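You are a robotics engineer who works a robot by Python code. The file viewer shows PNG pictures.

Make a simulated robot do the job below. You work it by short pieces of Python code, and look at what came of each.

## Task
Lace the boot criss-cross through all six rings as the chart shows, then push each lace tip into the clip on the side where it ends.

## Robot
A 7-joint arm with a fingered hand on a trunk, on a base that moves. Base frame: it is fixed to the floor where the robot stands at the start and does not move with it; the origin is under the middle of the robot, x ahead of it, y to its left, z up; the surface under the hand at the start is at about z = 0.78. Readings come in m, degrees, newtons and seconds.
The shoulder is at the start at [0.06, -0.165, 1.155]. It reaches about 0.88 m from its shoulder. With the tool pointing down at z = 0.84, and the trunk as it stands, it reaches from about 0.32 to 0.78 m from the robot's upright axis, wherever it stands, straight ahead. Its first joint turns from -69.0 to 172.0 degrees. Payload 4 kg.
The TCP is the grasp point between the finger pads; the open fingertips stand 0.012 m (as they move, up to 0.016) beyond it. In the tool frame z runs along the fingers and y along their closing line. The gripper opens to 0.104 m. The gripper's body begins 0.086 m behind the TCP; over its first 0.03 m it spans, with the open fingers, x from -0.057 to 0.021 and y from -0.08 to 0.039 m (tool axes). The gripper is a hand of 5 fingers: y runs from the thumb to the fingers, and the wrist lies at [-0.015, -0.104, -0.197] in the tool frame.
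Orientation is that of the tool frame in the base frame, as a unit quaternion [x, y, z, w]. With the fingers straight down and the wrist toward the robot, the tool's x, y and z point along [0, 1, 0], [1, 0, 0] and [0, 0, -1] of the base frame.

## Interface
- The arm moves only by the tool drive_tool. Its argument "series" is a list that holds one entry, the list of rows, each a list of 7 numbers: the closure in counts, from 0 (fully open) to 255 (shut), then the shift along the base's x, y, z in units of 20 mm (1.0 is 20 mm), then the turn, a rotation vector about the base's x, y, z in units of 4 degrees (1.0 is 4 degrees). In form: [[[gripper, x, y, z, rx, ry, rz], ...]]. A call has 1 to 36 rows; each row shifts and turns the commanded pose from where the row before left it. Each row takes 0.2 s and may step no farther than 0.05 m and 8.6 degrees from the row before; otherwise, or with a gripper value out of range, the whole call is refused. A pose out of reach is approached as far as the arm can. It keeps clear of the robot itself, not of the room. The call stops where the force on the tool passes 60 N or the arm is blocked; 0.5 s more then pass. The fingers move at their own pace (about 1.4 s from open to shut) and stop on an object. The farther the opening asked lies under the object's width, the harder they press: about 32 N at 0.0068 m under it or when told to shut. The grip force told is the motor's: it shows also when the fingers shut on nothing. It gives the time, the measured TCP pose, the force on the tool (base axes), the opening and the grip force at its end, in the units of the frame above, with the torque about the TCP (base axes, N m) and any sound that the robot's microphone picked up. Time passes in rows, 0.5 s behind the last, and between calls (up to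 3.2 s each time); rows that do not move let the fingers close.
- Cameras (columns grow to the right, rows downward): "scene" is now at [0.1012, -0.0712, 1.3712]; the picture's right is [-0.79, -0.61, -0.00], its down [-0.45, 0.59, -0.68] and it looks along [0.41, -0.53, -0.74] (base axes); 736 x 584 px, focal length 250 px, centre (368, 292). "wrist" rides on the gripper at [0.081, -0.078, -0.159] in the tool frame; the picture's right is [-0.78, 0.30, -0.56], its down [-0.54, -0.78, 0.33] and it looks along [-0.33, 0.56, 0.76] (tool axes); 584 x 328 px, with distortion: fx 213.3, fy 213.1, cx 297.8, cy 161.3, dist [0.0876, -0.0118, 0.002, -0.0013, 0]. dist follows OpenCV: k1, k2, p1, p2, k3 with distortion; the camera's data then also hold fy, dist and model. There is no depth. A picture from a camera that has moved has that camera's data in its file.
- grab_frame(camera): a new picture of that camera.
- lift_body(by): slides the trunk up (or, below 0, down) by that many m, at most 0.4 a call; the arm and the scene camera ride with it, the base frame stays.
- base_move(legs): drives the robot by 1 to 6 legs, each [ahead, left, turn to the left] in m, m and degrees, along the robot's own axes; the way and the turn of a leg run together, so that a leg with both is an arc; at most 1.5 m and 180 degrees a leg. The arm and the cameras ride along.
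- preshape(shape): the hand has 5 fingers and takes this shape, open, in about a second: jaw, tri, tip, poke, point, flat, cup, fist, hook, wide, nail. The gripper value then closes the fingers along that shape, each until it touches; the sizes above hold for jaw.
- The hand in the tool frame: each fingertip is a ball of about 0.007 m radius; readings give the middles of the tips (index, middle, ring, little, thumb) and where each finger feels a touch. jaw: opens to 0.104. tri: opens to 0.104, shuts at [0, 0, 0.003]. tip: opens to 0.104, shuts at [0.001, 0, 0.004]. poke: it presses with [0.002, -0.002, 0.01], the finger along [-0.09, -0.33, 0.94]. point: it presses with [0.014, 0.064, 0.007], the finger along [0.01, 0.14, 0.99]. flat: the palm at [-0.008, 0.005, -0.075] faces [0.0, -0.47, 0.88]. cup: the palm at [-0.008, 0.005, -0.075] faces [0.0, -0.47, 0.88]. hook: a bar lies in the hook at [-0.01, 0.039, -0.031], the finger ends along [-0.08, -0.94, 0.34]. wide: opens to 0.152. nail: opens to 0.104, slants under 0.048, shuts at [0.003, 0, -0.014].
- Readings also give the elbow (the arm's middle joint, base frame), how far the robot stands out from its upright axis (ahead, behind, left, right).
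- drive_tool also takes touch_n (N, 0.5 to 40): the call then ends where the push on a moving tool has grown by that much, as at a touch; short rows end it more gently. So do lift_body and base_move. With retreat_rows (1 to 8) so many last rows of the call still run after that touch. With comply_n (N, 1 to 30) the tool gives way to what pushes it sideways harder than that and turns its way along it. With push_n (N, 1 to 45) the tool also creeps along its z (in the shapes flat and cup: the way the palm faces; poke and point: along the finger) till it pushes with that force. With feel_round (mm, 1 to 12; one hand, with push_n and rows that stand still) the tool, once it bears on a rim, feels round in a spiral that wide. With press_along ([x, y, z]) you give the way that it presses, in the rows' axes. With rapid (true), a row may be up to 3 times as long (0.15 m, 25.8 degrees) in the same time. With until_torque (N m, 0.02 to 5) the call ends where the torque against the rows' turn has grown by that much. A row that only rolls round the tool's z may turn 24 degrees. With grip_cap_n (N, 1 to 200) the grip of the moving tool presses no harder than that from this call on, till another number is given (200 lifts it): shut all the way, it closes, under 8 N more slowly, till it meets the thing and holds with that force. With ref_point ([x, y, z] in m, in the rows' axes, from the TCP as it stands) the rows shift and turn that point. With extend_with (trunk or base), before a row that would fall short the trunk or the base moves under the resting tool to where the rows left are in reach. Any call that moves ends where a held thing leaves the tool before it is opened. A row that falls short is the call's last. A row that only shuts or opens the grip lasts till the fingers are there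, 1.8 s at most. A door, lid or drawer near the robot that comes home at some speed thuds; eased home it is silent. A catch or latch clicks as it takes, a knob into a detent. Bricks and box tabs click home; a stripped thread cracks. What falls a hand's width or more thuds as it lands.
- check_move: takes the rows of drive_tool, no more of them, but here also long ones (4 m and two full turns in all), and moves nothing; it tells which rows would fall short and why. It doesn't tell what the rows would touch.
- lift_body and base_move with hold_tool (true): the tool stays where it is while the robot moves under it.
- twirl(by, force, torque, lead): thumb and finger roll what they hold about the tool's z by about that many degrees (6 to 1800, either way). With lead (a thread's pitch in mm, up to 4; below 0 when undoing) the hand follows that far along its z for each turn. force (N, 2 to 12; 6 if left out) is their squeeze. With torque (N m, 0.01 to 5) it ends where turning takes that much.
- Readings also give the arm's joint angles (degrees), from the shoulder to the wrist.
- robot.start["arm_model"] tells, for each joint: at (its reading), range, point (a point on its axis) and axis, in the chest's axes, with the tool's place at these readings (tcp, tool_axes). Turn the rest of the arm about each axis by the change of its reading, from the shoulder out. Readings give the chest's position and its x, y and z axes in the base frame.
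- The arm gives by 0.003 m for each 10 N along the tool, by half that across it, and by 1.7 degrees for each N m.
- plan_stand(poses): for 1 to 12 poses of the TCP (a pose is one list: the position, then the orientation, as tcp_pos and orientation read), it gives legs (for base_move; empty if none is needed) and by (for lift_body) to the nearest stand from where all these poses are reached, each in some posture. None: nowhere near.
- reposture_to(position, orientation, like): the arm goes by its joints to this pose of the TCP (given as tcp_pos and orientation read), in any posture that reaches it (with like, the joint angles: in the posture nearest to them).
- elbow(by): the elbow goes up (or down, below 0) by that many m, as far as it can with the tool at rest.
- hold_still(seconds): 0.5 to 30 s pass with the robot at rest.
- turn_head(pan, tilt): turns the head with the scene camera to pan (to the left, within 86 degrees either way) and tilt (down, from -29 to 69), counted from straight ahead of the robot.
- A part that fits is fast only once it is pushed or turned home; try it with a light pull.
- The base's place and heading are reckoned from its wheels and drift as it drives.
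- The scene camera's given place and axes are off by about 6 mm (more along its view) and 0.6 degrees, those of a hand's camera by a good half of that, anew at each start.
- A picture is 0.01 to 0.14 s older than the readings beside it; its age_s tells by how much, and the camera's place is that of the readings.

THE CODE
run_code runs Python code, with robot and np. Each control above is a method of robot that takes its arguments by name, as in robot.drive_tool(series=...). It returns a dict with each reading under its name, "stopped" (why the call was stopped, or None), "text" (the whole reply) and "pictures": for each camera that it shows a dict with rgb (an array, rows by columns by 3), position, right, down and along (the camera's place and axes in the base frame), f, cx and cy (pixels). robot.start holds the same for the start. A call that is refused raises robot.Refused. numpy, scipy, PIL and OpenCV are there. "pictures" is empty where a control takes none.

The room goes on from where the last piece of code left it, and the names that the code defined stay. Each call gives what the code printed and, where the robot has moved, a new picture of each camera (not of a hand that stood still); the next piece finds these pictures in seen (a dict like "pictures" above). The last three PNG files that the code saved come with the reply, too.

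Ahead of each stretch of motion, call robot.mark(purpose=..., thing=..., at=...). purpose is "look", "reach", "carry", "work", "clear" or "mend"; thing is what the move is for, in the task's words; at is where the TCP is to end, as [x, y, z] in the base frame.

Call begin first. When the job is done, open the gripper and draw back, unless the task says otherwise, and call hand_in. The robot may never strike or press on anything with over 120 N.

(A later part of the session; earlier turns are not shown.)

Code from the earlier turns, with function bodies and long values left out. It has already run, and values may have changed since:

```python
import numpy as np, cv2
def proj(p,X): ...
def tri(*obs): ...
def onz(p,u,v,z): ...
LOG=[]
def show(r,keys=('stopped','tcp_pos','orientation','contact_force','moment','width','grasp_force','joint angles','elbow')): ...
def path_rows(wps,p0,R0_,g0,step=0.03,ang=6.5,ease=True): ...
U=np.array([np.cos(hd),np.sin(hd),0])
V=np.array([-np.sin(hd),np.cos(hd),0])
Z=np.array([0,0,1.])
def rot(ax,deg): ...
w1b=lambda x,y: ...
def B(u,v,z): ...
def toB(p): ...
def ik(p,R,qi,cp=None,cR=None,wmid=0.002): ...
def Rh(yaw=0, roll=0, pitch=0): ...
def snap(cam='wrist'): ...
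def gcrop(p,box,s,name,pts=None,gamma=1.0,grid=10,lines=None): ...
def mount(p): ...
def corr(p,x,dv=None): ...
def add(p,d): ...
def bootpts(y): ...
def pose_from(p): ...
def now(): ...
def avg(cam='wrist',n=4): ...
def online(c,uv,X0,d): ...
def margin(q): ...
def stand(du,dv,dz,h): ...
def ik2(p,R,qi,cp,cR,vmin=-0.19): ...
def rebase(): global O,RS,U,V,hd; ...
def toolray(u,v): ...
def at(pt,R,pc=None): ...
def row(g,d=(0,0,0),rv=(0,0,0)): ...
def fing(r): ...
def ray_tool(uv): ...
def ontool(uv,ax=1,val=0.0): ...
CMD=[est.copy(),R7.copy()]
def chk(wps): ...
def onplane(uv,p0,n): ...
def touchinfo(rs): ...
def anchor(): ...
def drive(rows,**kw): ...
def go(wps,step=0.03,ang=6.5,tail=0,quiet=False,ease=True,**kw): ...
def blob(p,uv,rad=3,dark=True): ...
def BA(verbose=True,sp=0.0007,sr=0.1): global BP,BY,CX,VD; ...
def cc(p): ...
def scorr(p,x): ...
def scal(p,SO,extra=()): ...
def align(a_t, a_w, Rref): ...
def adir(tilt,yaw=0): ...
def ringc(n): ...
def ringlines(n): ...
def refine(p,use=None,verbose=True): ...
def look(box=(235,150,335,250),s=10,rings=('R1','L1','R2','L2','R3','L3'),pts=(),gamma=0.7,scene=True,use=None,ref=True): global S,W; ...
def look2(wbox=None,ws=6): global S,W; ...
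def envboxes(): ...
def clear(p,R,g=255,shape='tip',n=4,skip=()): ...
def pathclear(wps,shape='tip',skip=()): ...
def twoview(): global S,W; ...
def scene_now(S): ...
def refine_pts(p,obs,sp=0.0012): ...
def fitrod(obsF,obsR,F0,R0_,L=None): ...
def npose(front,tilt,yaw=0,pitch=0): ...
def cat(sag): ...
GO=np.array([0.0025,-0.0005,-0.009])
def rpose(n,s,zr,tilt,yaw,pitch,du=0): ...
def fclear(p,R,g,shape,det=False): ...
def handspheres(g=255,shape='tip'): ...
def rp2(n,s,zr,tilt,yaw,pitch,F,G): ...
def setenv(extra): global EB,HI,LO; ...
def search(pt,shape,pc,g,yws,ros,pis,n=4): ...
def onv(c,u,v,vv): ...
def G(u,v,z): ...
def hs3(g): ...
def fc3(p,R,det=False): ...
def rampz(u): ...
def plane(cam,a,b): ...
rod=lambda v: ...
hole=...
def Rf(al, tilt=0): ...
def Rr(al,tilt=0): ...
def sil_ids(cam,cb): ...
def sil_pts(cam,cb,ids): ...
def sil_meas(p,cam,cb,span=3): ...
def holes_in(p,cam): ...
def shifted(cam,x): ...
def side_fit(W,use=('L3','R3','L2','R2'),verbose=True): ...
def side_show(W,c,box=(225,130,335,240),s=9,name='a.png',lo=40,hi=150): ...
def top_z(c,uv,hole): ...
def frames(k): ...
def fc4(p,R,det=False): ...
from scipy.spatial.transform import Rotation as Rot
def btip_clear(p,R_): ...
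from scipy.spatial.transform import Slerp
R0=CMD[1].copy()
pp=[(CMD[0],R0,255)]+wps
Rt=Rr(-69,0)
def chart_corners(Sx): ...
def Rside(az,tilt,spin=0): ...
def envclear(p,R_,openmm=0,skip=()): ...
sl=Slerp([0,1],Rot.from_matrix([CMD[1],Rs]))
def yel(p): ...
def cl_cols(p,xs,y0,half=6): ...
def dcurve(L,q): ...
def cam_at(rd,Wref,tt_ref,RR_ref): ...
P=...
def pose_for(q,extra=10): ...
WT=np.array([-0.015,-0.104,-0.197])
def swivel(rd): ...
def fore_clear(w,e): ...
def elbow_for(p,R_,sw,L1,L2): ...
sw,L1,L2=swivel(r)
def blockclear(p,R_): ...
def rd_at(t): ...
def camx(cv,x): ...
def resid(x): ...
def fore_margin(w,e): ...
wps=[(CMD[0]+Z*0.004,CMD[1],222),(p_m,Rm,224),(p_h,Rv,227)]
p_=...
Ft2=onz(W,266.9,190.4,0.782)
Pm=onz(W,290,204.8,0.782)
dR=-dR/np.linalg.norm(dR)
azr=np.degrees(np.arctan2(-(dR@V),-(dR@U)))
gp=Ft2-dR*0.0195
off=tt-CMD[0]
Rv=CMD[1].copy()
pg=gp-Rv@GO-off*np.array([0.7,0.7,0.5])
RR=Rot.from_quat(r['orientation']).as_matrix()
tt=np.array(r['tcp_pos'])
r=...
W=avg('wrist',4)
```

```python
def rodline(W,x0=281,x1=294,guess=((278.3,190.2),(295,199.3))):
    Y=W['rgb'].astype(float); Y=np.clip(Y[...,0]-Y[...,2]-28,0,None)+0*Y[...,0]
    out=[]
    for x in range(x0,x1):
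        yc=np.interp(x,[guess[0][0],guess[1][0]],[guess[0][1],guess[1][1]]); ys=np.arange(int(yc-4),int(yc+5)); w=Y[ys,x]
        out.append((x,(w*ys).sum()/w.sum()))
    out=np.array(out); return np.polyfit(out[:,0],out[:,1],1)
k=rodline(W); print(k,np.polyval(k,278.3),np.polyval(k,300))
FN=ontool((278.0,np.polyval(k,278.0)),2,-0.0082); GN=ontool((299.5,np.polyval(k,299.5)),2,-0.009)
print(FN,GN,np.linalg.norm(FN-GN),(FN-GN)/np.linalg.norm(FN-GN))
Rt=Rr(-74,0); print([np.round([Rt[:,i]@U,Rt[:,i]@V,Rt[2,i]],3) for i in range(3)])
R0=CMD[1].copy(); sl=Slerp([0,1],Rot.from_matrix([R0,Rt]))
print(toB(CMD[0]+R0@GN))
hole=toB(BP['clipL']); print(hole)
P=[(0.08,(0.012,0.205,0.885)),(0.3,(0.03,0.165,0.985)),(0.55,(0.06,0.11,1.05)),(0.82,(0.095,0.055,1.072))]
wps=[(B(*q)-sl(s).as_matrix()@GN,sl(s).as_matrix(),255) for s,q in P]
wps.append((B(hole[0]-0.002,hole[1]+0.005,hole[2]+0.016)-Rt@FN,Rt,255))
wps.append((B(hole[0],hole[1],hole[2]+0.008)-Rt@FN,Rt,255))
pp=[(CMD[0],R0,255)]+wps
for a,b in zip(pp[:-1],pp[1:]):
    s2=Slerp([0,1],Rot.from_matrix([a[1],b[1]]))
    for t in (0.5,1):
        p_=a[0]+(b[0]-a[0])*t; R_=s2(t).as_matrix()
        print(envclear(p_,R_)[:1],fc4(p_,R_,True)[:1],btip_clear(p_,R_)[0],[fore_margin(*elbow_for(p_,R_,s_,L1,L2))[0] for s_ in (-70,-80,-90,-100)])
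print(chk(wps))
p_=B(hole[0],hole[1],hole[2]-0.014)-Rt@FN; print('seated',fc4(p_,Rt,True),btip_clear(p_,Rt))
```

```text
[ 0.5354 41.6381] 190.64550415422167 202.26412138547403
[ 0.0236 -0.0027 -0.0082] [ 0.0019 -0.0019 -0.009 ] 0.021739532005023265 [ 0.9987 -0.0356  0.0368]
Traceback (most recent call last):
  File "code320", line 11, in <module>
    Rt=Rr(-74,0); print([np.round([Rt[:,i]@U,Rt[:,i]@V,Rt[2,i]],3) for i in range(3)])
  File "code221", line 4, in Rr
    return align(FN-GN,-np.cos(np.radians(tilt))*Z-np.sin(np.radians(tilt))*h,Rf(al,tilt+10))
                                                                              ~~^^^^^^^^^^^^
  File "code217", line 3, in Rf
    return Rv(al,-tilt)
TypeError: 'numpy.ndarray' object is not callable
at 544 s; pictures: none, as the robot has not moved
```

```python
def Rr(al,tilt=0):
    R_=Rside(al,0,0); a=R_@((FN-GN)/np.linalg.norm(FN-GN)); h=np.cos(np.radians(al))*U+np.sin(np.radians(al))*V
    b=-np.cos(np.radians(tilt))*Z-np.sin(np.radians(tilt))*h
    ax=np.cross(a,b); return Rot.from_rotvec(ax/np.linalg.norm(ax)*np.arctan2(np.linalg.norm(ax),a@b)).as_matrix()@R_
Rt=Rr(-74,0); print([np.round([Rt[:,i]@U,Rt[:,i]@V,Rt[2,i]],3) for i in range(3)])
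R0=CMD[1].copy(); sl=Slerp([0,1],Rot.from_matrix([R0,Rt]))
print(toB(CMD[0]+R0@GN))
hole=toB(BP['clipL']); print(hole)
P=[(0.08,(0.012,0.205,0.885)),(0.3,(0.03,0.165,0.985)),(0.55,(0.06,0.11,1.05)),(0.82,(0.095,0.055,1.072))]
wps=[(B(*q)-sl(s).as_matrix()@GN,sl(s).as_matrix(),255) for s,q in P]
wps.append((B(hole[0]-0.002,hole[1]+0.005,hole[2]+0.016)-Rt@FN,Rt,255))
wps.append((B(hole[0],hole[1],hole[2]+0.008)-Rt@FN,Rt,255))
pp=[(CMD[0],R0,255)]+wps
for a,b in zip(pp[:-1],pp[1:]):
    s2=Slerp([0,1],Rot.from_matrix([a[1],b[1]]))
    for t in (0.5,1):
        p_=a[0]+(b[0]-a[0])*t; R_=s2(t).as_matrix()
        print(envclear(p_,R_)[:1],fc4(p_,R_,True)[:1],btip_clear(p_,R_)[0],[fore_margin(*elbow_for(p_,R_,s_,L1,L2))[0] for s_ in (-70,-80,-90,-100)])
print(chk(wps))
p_=B(hole[0],hole[1],hole[2]-0.014)-Rt@FN; print('seated',fc4(p_,Rt,True),btip_clear(p_,Rt),[fore_margin(*elbow_for(p_,Rt,s_,L1,L2))[0] for s_ in (-70,-80,-90,-100)])
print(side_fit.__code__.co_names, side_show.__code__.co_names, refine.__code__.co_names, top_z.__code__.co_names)
```

```text
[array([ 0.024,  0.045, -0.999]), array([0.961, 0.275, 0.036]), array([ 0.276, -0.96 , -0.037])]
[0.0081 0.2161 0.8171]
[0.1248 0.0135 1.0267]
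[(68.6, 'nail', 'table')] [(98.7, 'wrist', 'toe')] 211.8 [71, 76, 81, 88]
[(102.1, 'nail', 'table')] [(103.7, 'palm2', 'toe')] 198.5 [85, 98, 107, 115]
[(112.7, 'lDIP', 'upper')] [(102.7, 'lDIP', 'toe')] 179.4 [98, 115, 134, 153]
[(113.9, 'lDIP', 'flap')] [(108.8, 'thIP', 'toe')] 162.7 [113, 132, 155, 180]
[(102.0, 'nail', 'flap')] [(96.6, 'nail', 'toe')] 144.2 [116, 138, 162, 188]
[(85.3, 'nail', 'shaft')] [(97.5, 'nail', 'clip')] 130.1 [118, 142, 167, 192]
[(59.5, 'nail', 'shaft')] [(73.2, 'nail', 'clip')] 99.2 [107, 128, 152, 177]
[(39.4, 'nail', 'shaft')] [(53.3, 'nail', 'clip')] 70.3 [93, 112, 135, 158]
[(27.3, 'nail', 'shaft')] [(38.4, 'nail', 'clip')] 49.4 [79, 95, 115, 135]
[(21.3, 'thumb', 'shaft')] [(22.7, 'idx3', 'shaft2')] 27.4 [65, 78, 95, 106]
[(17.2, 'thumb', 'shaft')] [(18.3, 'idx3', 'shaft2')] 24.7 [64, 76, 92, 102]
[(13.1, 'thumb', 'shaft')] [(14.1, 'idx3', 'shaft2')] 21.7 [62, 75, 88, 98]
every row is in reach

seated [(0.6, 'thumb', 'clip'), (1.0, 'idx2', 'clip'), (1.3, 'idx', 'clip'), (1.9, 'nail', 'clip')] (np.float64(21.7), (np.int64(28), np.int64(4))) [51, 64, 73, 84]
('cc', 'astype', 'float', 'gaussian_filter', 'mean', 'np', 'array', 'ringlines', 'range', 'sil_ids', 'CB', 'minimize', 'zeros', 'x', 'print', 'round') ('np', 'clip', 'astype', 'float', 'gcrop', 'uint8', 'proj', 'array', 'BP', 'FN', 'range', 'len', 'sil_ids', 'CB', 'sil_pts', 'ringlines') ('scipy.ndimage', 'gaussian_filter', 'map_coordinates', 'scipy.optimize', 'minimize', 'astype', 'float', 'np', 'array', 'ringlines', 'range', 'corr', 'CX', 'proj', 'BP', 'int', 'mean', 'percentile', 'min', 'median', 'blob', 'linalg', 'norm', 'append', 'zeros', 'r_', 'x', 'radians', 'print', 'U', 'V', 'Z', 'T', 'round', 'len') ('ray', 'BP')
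at 544 s; pictures: scene, wrist
```

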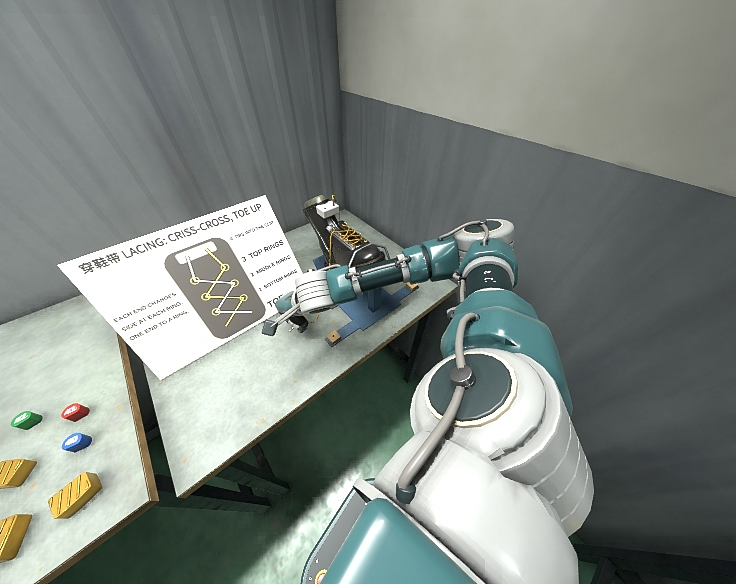

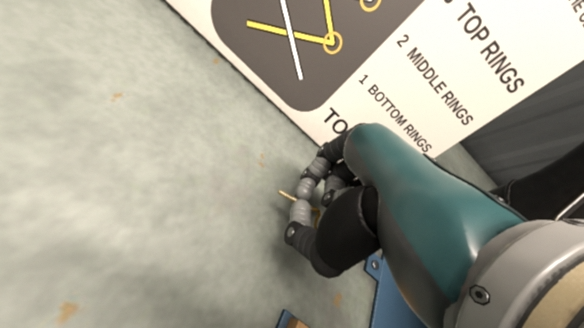

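```python
robot.mark(purpose='carry',thing='left lace tip',at=[float(x) for x in wps[-1][0]])
r=go(wps,step=0.016,ang=6)
ft=np.array(r['fingertips']); print('gap',np.linalg.norm(ft[0]-ft[4]))
RR=Rot.from_quat(r['orientation']).as_matrix(); tt=np.array(r['tcp_pos'])
print(fore_margin(tt+RR@WT,np.array(r['elbow'])),swivel(r)[0])
W=avg('wrist',5); S=avg('scene',4)
cs_=side_fit(W); print(type(cs_))
side_show(W,cs_,name='a.png')
gcrop(W,(255,165,335,235),12,'b.png',gamma=0.8,grid=5)
gcrop(S,(290,170,380,260),10,'c.png',gamma=0.9)
```

```text
{'stopped': None, 'tcp_pos': [0.5579, -0.4921, 1.0566], 'orientation': [0.502, 0.514, -0.468, 0.514], 'contact_force': [0.2, 0.0, 0.8], 'moment': [0.01, -0.03, -0.03], 'width': 0.0002, 'grasp_force': 4.4, 'joint angles': [72.9, 71.8, -83.8, 110.7, -8.6, -88.8, 10.2], 'elbow': [0.1789, -0.4824, 1.1208]}
{'touch': [[0.0006, 0.0, -0.0083], None, None, None, [0.0014, -0.003, -0.0089]], "joints allow a turn about the tool's z of": [190.0, -150.0]}
reading-cmd mm [-0.9 -2.3 -1.4] at [0.1291 0.0053 1.058 ]
gap 0.015946159412222115
(88, 0.35) -91.90683189012226
side fit [-0.44  0.63 -0.14  0.07 -0.75 -0.07] -47.3 -107.3
<class 'dict'>
at 550 s; pictures: scene, wrist, a.png, b.png, c.png
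```

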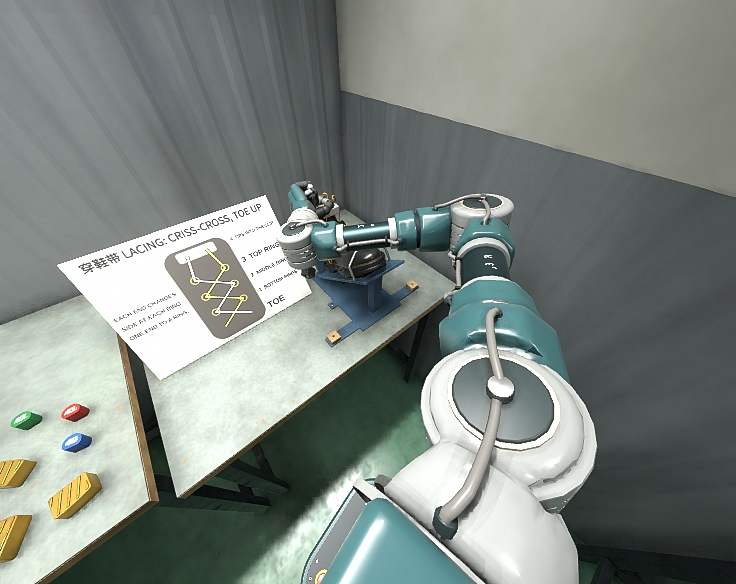

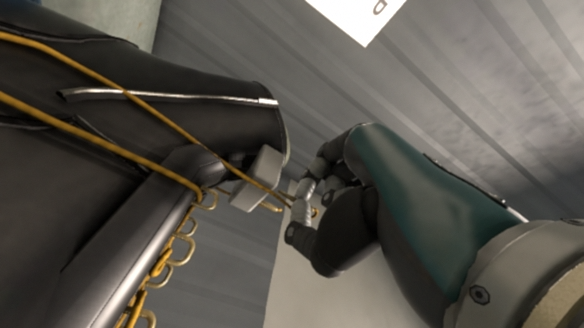

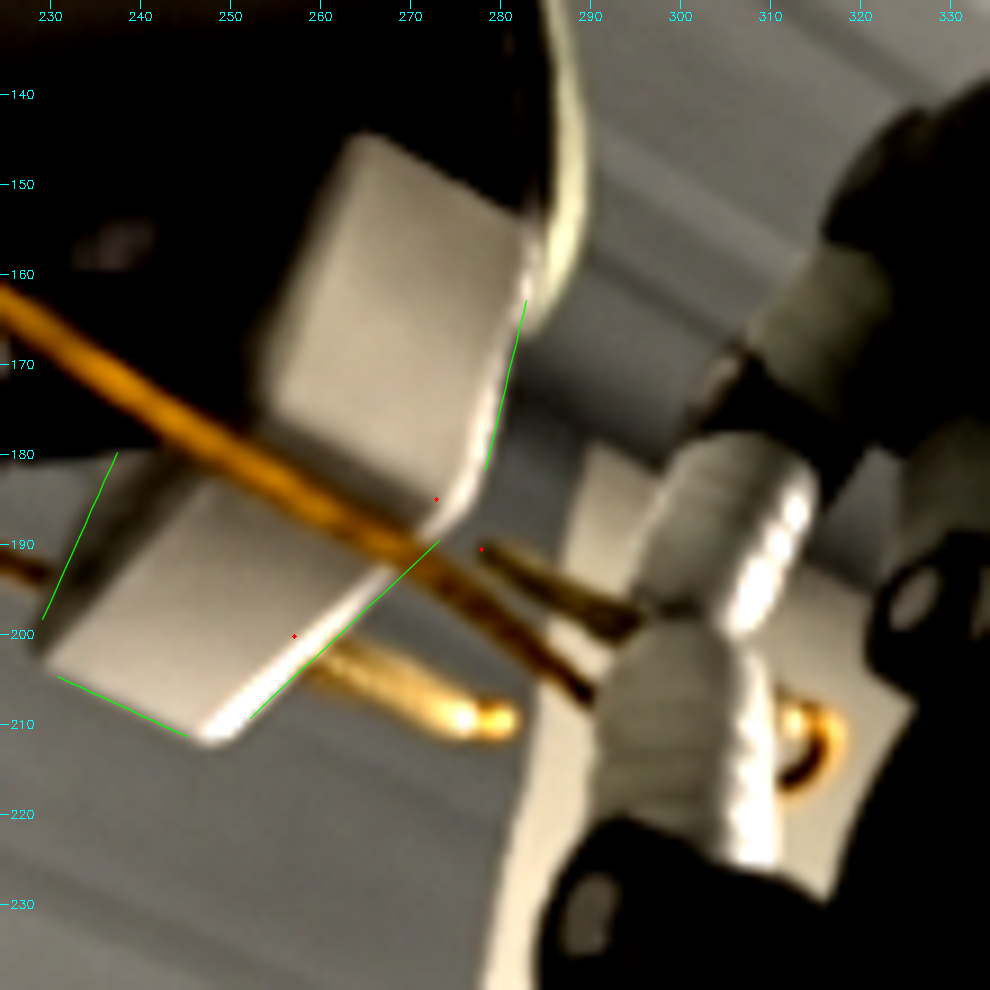

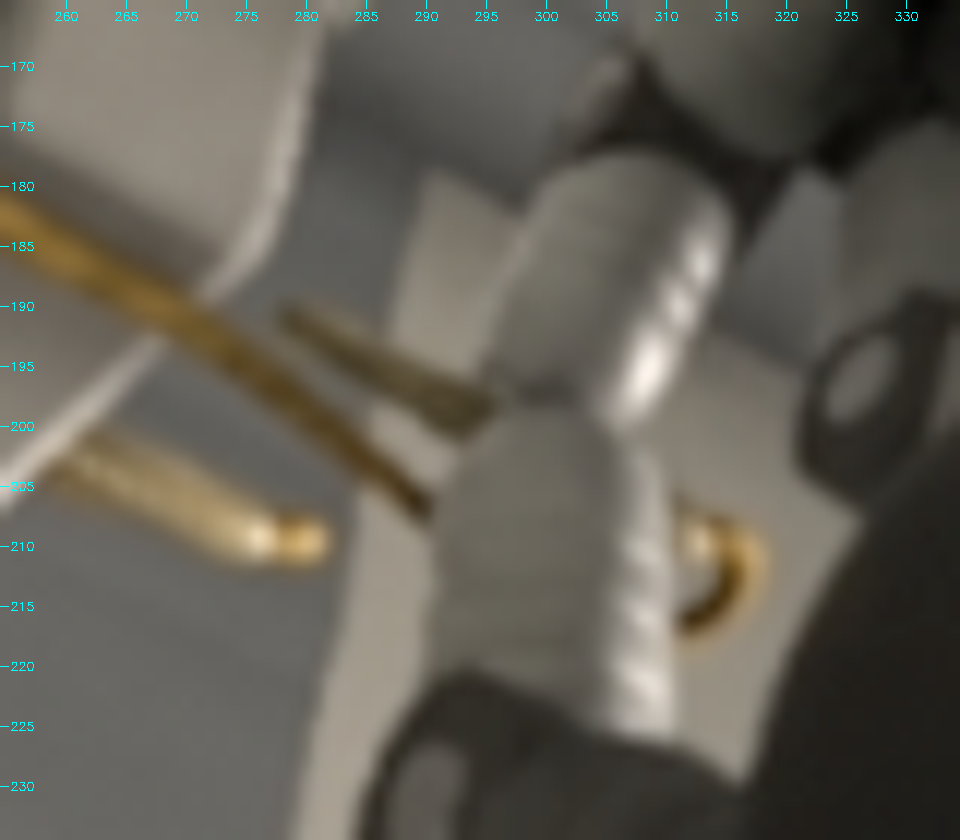

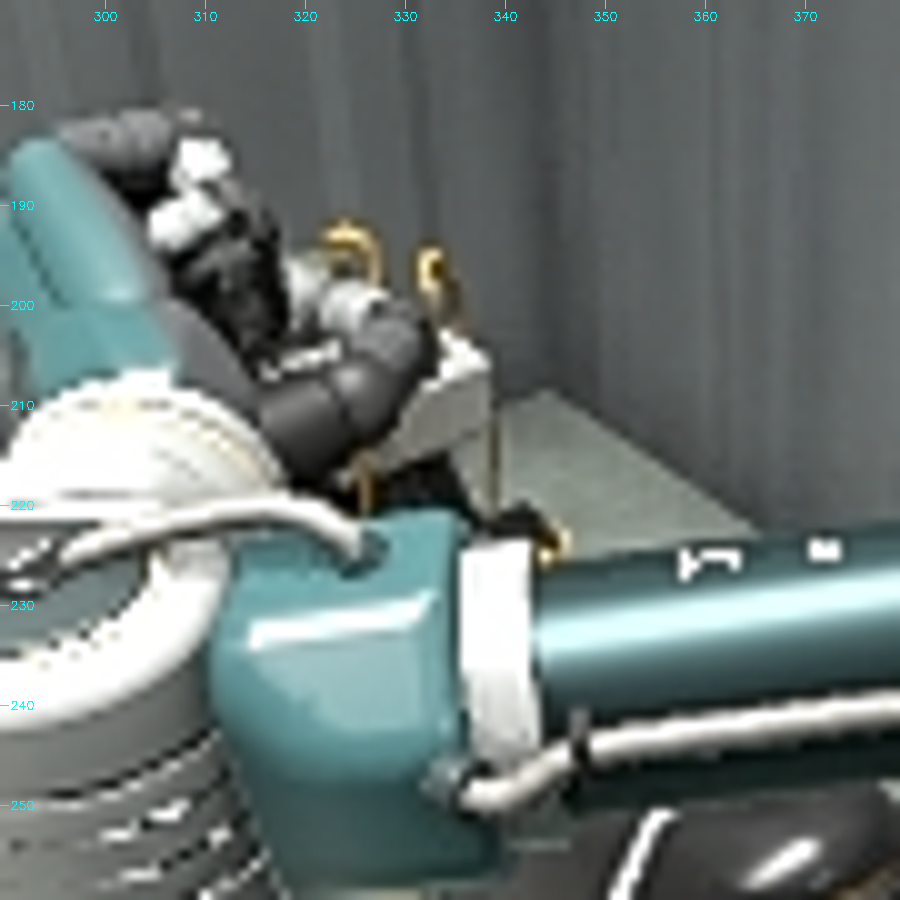

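```python
def front_at(cx,W,tt,RR,Fp):
    Rw=np.c_[W['right'],W['down'],W['along']]; Rc=np.c_[cx['right'],cx['down'],cx['along']]
    loc=Rw.T@(tt+RR@Fp-np.array(W['position']))
    return np.array(cx['position'])+Rc@loc
cr_=refine(W)
for cx in (W,cs_,cr_):
    print(np.round((toB(front_at(cx,W,tt,RR,FN))-hole)*1000,1),np.round((toB(front_at(cx,W,tt,RR,GN))-hole)*1000,1))
print('B rod px',proj(cs_,BP['clipR']),proj(cs_,BP['clipR']+Z*0.018),proj(cr_,BP['clipR']),proj(cr_,BP['clipR']+Z*0.018))
print('B top',top_z(cs_,(282.2,209.8),'clipR'),top_z(cr_,(282.2,209.8),'clipR'))
side_show(W,cs_,box=(150,130,335,300),s=5,name='a.png',lo=20,hi=170)
side_show(W,cr_,box=(150,130,335,300),s=5,name='b.png',lo=20,hi=170)
```

```text
view shift uvz mm [-0.2  0.  -0.7] holes 0
[-0.4 -2.5  6.5] [-0.4 -2.4 28.3]
[ 1.4 -2.   5.3] [ 1.4 -2.  27.1]
[ 1.6 -2.6  4.8] [ 1.6 -2.6 26.5]
B rod px [[257.209 200.167]] [[274.4122 208.7358]] [[258.0467 200.3727]] [[275.2504 208.9581]]
B top 1.0519571932471066 1.051113240890955
at 550 s; pictures: a.png, b.png
```

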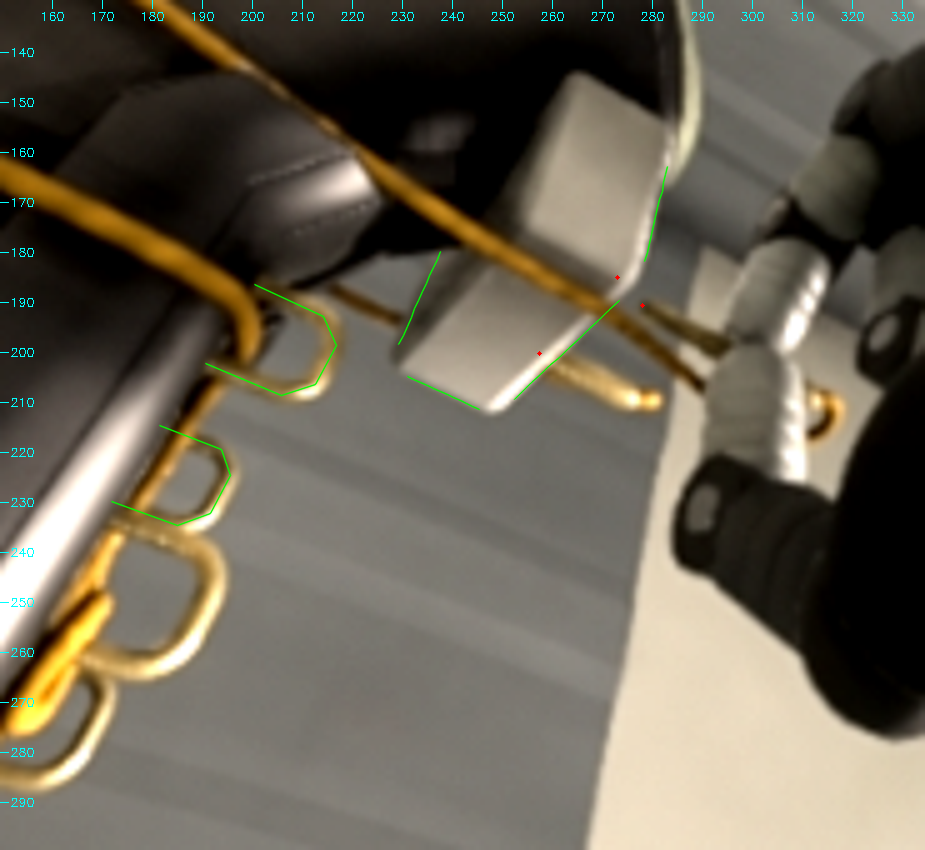

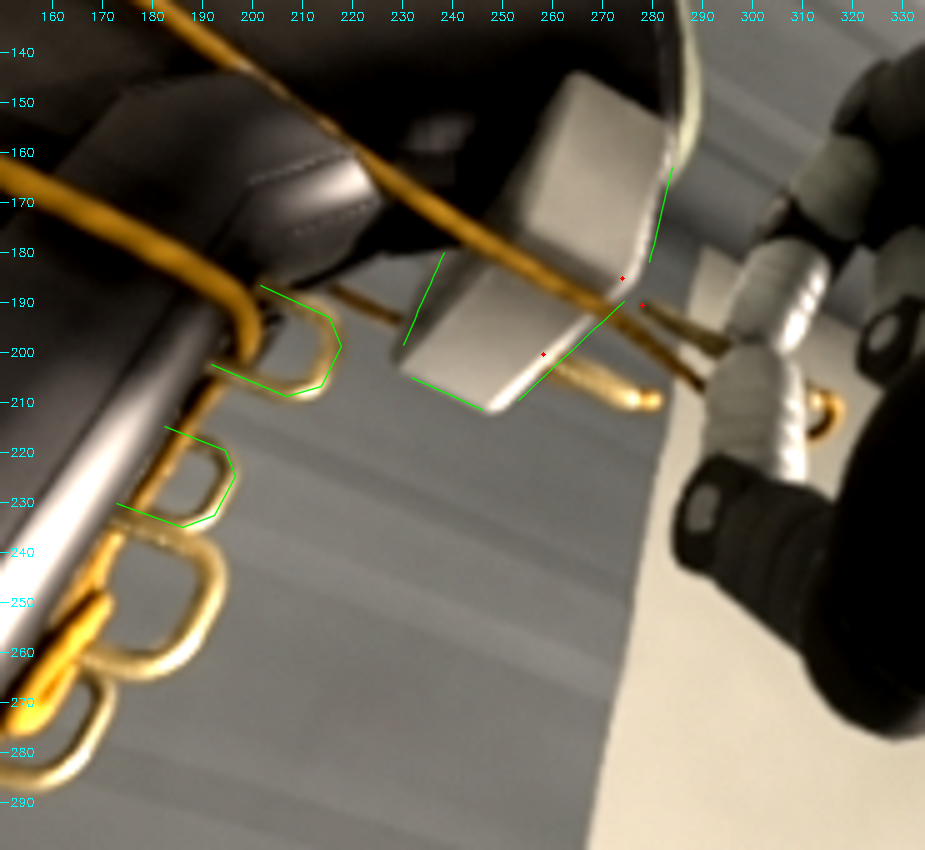

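```python
d=(-0.0012*U+0.002*V-0.002*Z)/0.02
robot.mark(purpose='carry',thing='left lace tip',at=[float(x) for x in CMD[0]+d*0.02])
r=drive([[255,*(d*0.6),0,0,0],[255,*(d*0.4),0,0,0]])
RR=Rot.from_quat(r['orientation']).as_matrix(); tt=np.array(r['tcp_pos'])
print(r['tcp_pos'],r['contact_force'],r.get('touch'),tt-CMD[0])
W=avg('wrist',6)
cs_=side_fit(W); cr_=refine(W)
for cx in (W,cs_,cr_):
    print(np.round((toB(front_at(cx,W,tt,RR,FN))-hole)*1000,1))
side_show(W,cs_,box=(240,160,325,230),s=12,name='a.png')
```

```text
[0.5561, -0.4876, 1.0532] [-0.4, -0.4, -1.3] [[0.0, 0.0006, -0.0093], None, None, None, [0.0007, -0.0044, -0.0088]] [-0.002   0.     -0.0028]
side fit [-0.96  0.37 -0.39  0.19 -0.86 -0.06] -46.3 -103.3
view shift uvz mm [-0.9  0.1 -1.2] holes 0
[-3.2  1.6  3.2]
[-2.   1.8  1.7]
[-1.9  1.5  1. ]
at 551 s; pictures: scene, wrist, a.png
```

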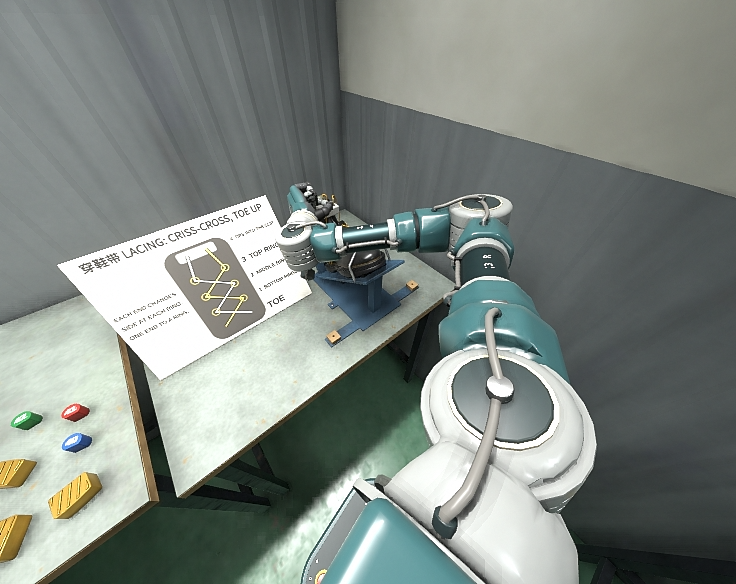

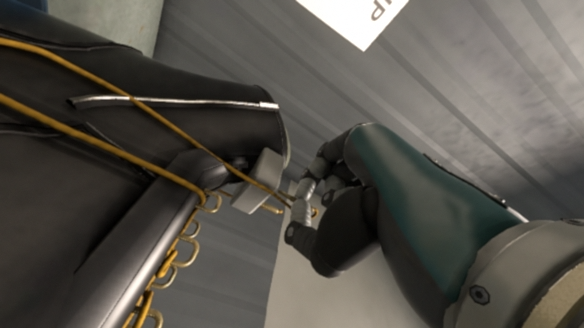

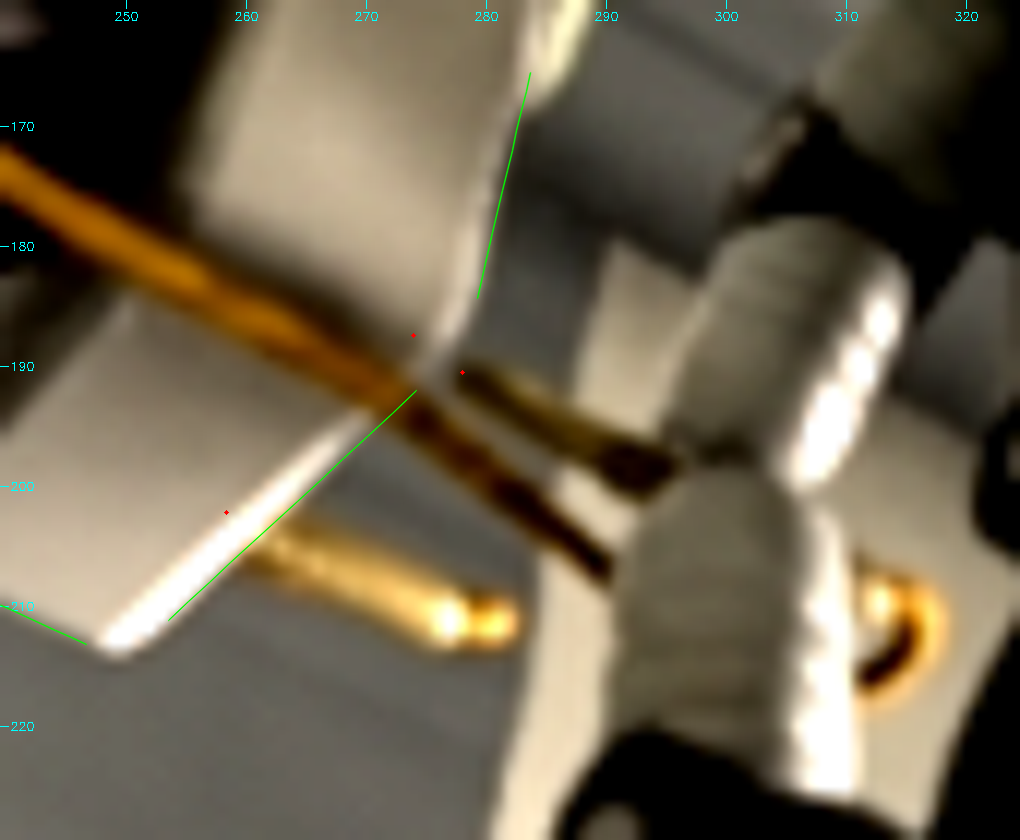

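```python
d=(0.0011*U-0.0009*V+0.0003*Z)/0.02
robot.mark(purpose='carry',thing='left lace tip',at=[float(x) for x in CMD[0]+d*0.02])
r=drive([[255,*(d*0.5),0,0,0]]*2)
RR=Rot.from_quat(r['orientation']).as_matrix(); tt=np.array(r['tcp_pos'])
print(r['tcp_pos'],r['contact_force'],r.get('touch'),tt-CMD[0])
W=avg('wrist',6)
cs_=side_fit(W); cr_=refine(W)
for cx in (W,cs_,cr_):
    print(np.round((toB(front_at(cx,W,tt,RR,FN))-hole)*1000,1))
```

```text
[0.5573, -0.4891, 1.0543] [0.7, -0.2, -0.4] [[0.0, 0.0003, -0.008], None, None, None, [0.0024, -0.0037, -0.0081]] [-0.0017 -0.0003 -0.002 ]
side fit [-1.28  0.    0.6  -0.06 -0.72 -0.1 ] -46.5 -104.3
view shift uvz mm [-0.9 -0.4  0.2] holes 0
[-1.7  0.4  4.2]
[-0.8  0.2  3.8]
[-0.5 -0.2  3.4]
at 552 s; pictures: scene, wrist
```

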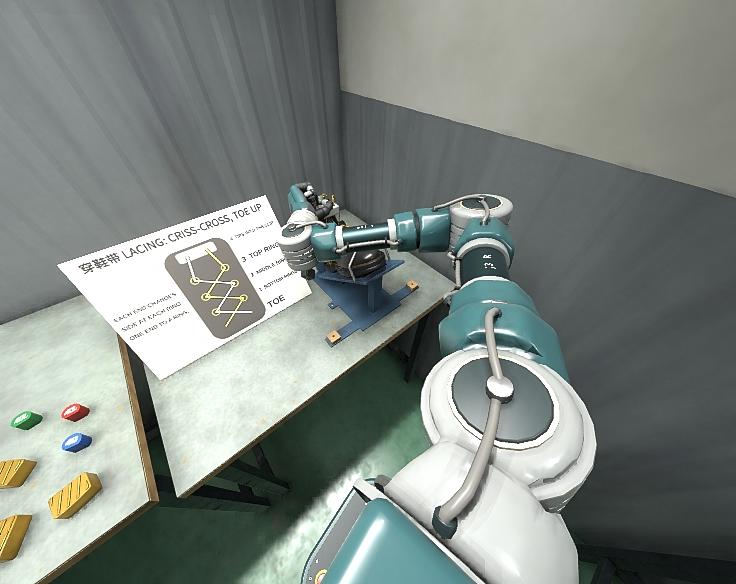

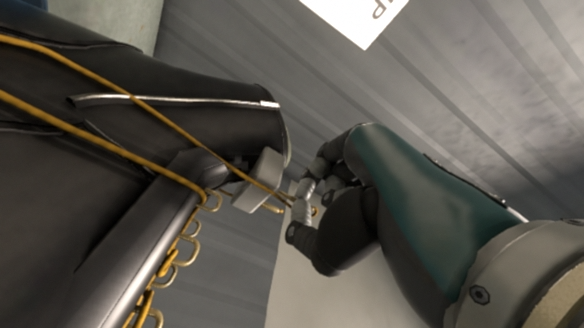

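```python
d1=(0.0006*U-0.0012*Z)/0.02
robot.mark(purpose='work',thing='left lace tip into the clip',at=[float(x) for x in CMD[0]-Z*0.011])
r=drive([[255,*d1,0,0,0]]+[[255,0,0,-0.06,0,0,0]]*8,touch_n=2.5)
RR=Rot.from_quat(r['orientation']).as_matrix(); tt=np.array(r['tcp_pos'])
print(r['stopped'],r['tcp_pos'],r['contact_force'],r.get('touch'),tt-CMD[0],r.get('heard'))
W=avg('wrist',6)
cs_=side_fit(W); cr_=refine(W)
for cx in (W,cs_,cr_):
    print(np.round((toB(front_at(cx,W,tt,RR,FN))-hole)*1000,1))
side_show(W,cs_,box=(250,165,335,235),s=12,name='a.png')
```

```text
None [0.5585, -0.4896, 1.0452] [0.8, 0.5, 1.7] [[0.0022, 0.0001, -0.0074], None, None, None, [-0.0012, -0.0048, -0.0091]] [-0.001  -0.0007 -0.0003] None
side fit [-0.1   2.14  0.37  0.16 -1.25  0.17] -47.2 -97.7
view shift uvz mm [0.7 0.7 0.2] holes 0
[-0.4  0.1 -4.8]
[ 1.7  2.1 -5.5]
[ 2.5  0.6 -5.7]
at 554 s; pictures: scene, wrist, a.png
```

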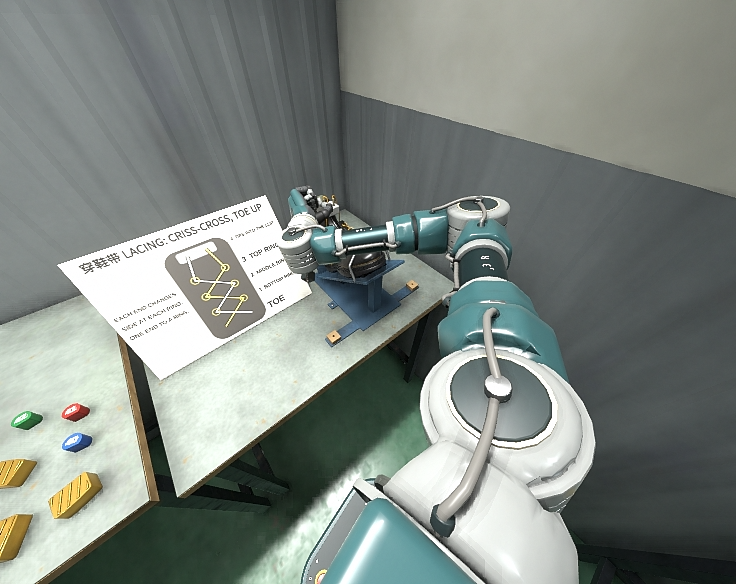

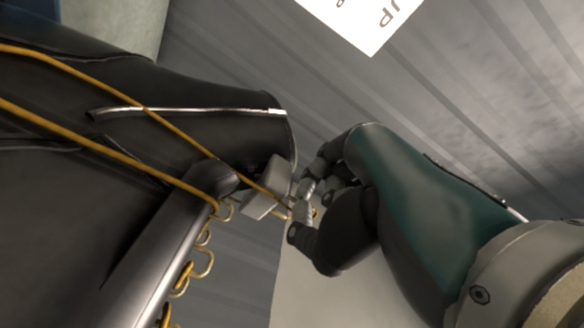

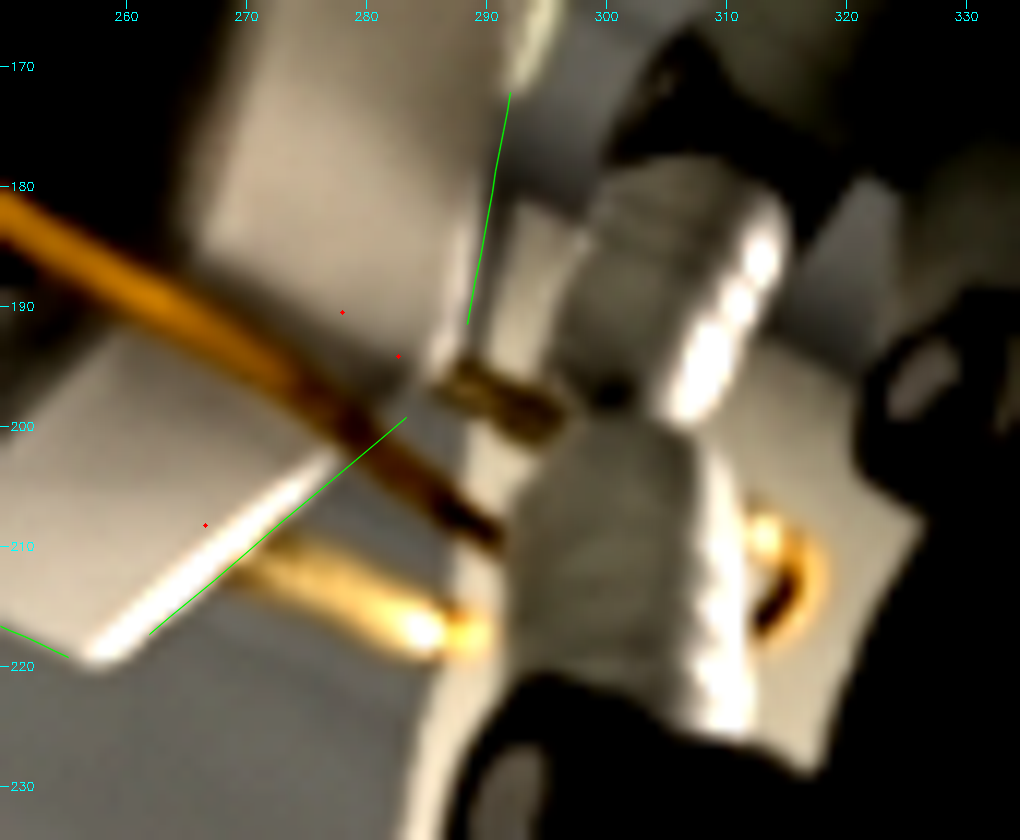

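```python
d1=(-0.0004*U-0.0003*V-0.0012*Z)/0.02
robot.mark(purpose='work',thing='left lace tip into the clip',at=[float(x) for x in CMD[0]-Z*0.0096])
r=drive([[255,*d1,0,0,0]]*2+[[255,0,0,-0.06,0,0,0]]*6,touch_n=7,grip_cap_n=10)
RR=Rot.from_quat(r['orientation']).as_matrix(); tt=np.array(r['tcp_pos'])
print(r['text'])
W=avg('wrist',6)
cs_=side_fit(W); cr_=refine(W)
for cx in (W,cs_,cr_):
    print(np.round((toB(front_at(cx,W,tt,RR,FN))-hole)*1000,1))
side_show(W,cs_,box=(250,165,335,235),s=12,name='a.png')
```

```text
time_s: 555.7
tcp_pos: [0.5586, -0.4904, 1.0367]
orientation: [0.503, 0.515, -0.466, 0.515]
contact_force: [3.9, -0.9, 5.7]
moment: [0.08, -0.01, -0.04]
width: 0.0002
grasp_force: 10.4
shape: nail
fingertips: [[0.0042, 0.0065, -0.0134], [-0.0086, -0.0021, -0.0573], [-0.0254, -0.0034, -0.0658], [-0.0362, -0.0043, -0.0698], [0.001, -0.0083, -0.0151]]
touch: [[0.0011, 0.0003, -0.0092], -, -, -, [-0.0015, -0.0034, -0.0084]]
joint angles: [70.5, 71.0, -84.3, 109.5, -10.5, -88.7, 13.0]
elbow: [0.1859, -0.4781, 1.1131]
joints allow a turn about the tool's z of: [180.0, -160.0]
trunk travel left (down, up): [-0.651, 0.259]
robot x, y, heading: [-0.0025, 0.0019, -0.3]
stands out: [0.607, 0.24, 0.24, 0.553]
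chest position: [0.0025, -0.0038, 1.1565]
chest axes: [[1.0, 0.0001, -0.002], [-0.0001, 1.0, 0.0031], [0.002, -0.0031, 1.0]]
head pan, tilt: [-52.4, 47.3]
side fit [-0.65  1.03 -0.04  0.08 -0.25  0.13] -40.1 -94.9
view shift uvz mm [ 0.2 -0.4  0. ] holes 0
[ -0.   -0.6 -13.4]
[  1.5   0.3 -14.4]
[  2.3  -1.2 -14.4]
at 556 s; pictures: scene, wrist, a.png
```

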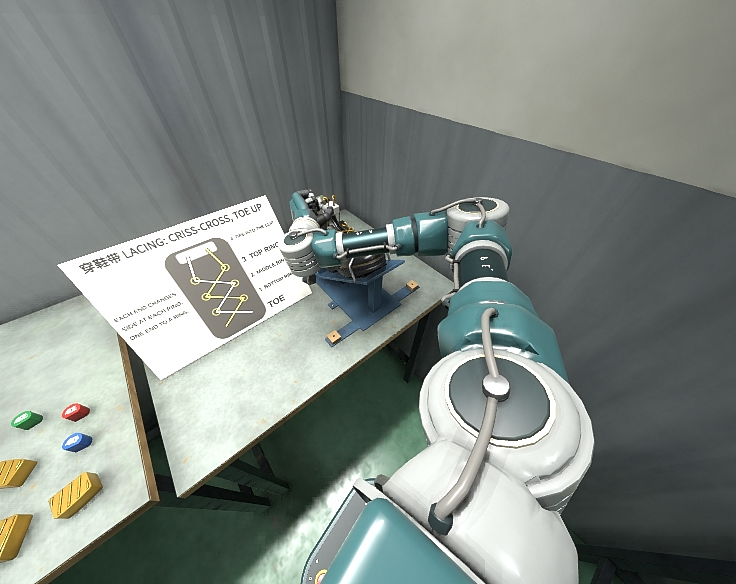

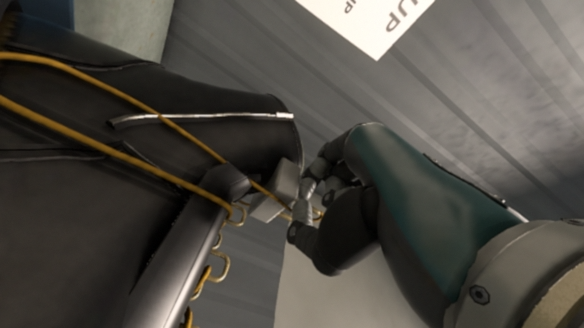

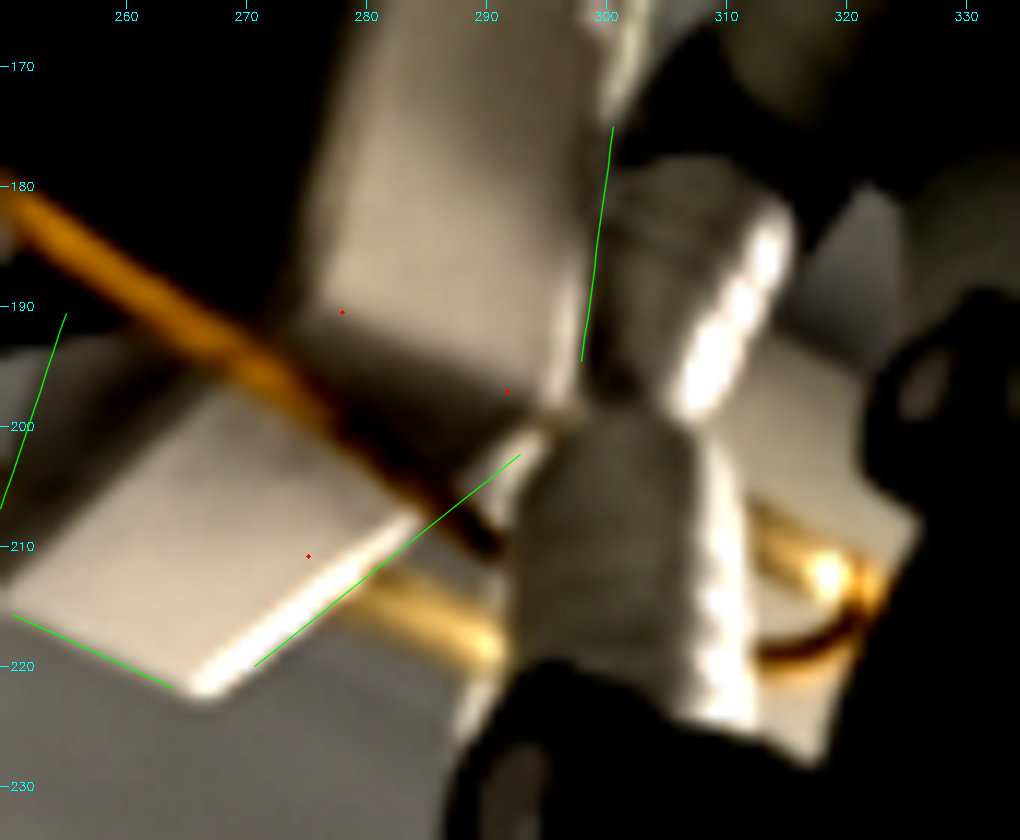

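```python
W_before=W
up=(0.0011*U-0.0001*V+0.0075*Z)/0.02
robot.mark(purpose='work',thing='left lace tip into the clip',at=[float(x) for x in CMD[0]+up*0.02])
r=drive([[240,0,0,0,0,0,0]])
print(r['tcp_pos'],r['contact_force'],r.get('touch'),r['width'],r.get('heard'))
r=drive([[240,*(up*f),0,0,0] for f in (0.3,0.4,0.3)])
RR=Rot.from_quat(r['orientation']).as_matrix(); tt=np.array(r['tcp_pos'])
print(r['tcp_pos'],r['contact_force'],r.get('touch'),r['width'],r.get('heard'),tt-CMD[0],r['fingertips'])
W=avg('wrist',6)
cs_=side_fit(W); cr_=refine(W)
for cx in (W,cs_,cr_):
    print(np.round((toB(front_at(cx,W,tt,RR,GN))-hole)*1000,1))
side_show(W,cs_,box=(250,165,335,235),s=12,name='a.png')
```

```text
[0.5581, -0.4907, 1.0368] [0.0, 0.4, 0.0] None 0.0077 None
[0.5594, -0.4897, 1.0414] [-0.1, 0.5, -0.3] None 0.0078 None [-0.0003 -0.0001 -0.002 ] [[0.0027, 0.0108, -0.0137], [-0.008, -0.0037, -0.0481], [-0.0255, -0.007, -0.0554], [-0.0373, -0.0085, -0.0616], [0.0014, -0.0122, -0.0154]]
side fit [-1.12  0.1  -1.68 -0.05 -0.4   0.04] -41.7 -85.7
view shift uvz mm [-0.6 -0.7 -1.9] holes 0
[ 0.5  0.3 13.1]
[ 1.6  0.1 10.4]
[ 2.1 -0.6 10.1]
at 558 s; pictures: scene, wrist, a.png
```

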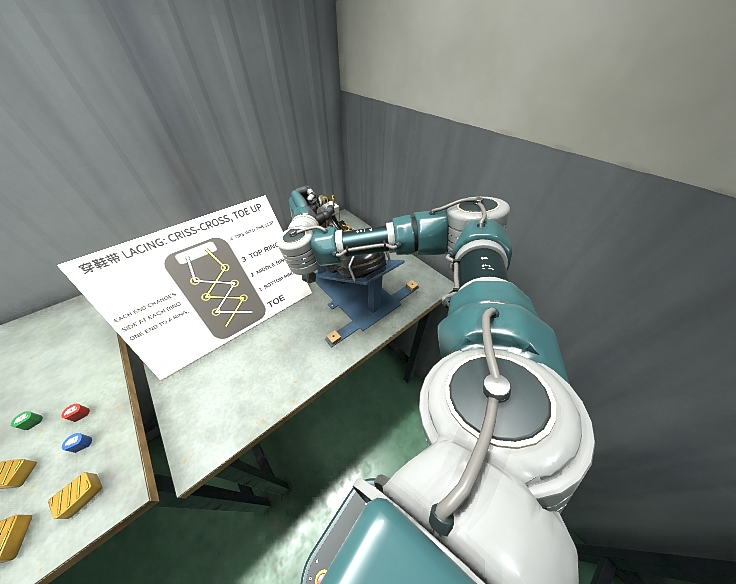

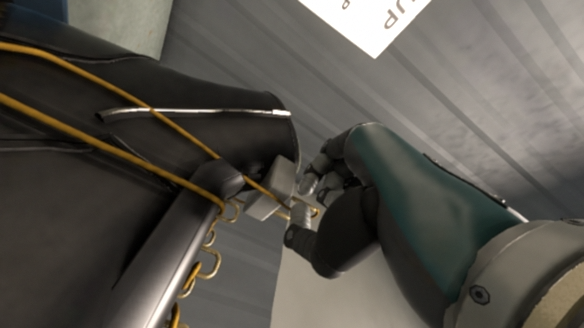

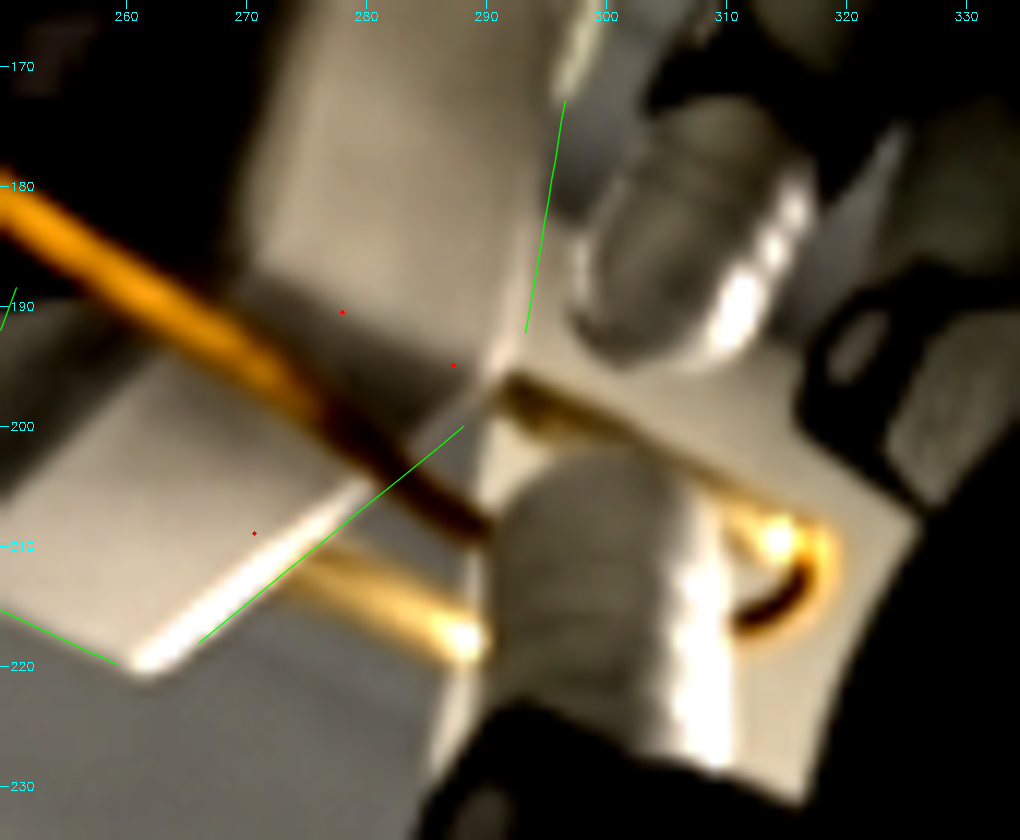

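```python
print('rear z A,B',top_z(cs_,(314.3,209.5),'clipL'),top_z(cs_,(288.2,217.7),'clipR'))
up=(0.0002*U+0.0038*Z)/0.02
robot.mark(purpose='work',thing='left lace tip into the clip',at=[float(x) for x in CMD[0]+up*0.02])
r=drive([[240,*(up*f),0,0,0] for f in (0.5,0.5)])
print(r['tcp_pos'],r['contact_force'],r.get('touch'),np.array(r['tcp_pos'])-CMD[0])
W=avg('wrist',3); gcrop(W,(270,175,335,230),12,'b.png',gamma=0.7,grid=5)
r=drive([[255,0,0,0,0,0,0]]*2,grip_cap_n=16)
RR=Rot.from_quat(r['orientation']).as_matrix(); tt=np.array(r['tcp_pos'])
print(r['tcp_pos'],r['contact_force'],r.get('mean force'),r.get('touch'),r['grasp_force'],r.get('heard'),tt-CMD[0],r['fingertips'])
W=avg('wrist',5)
cs_=side_fit(W)
print(np.round((toB(front_at(cs_,W,tt,RR,GN))-hole)*1000,1))
side_show(W,cs_,box=(250,165,335,235),s=12,name='a.png')
```

```text
rear z A,B 1.0554118916644386 1.0459779666559035
[0.558, -0.4919, 1.045] [-0.1, -0.4, 0.1] None [-0.0019 -0.0022 -0.0022]
[0.5579, -0.4918, 1.0451] [-0.4, 0.6, 0.2] [-0.05, 0.07, 0.25] [[-0.0006, 0.0, -0.0081], None, None, None, [-0.0002, -0.0045, -0.0078]] 16.3 None [-0.002  -0.0021 -0.0021] [[0.0043, 0.0061, -0.0129], [-0.0078, -0.0039, -0.0514], [-0.025, -0.0067, -0.0591], [-0.036, -0.0077, -0.0658], [0.003, -0.0088, -0.0146]]
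side fit [-1.93  1.    0.53  0.1  -1.25  0.01] -47.2 -97.0
[-0.2 -1.4 16.2]
at 560 s; pictures: scene, wrist, b.png, a.png
```

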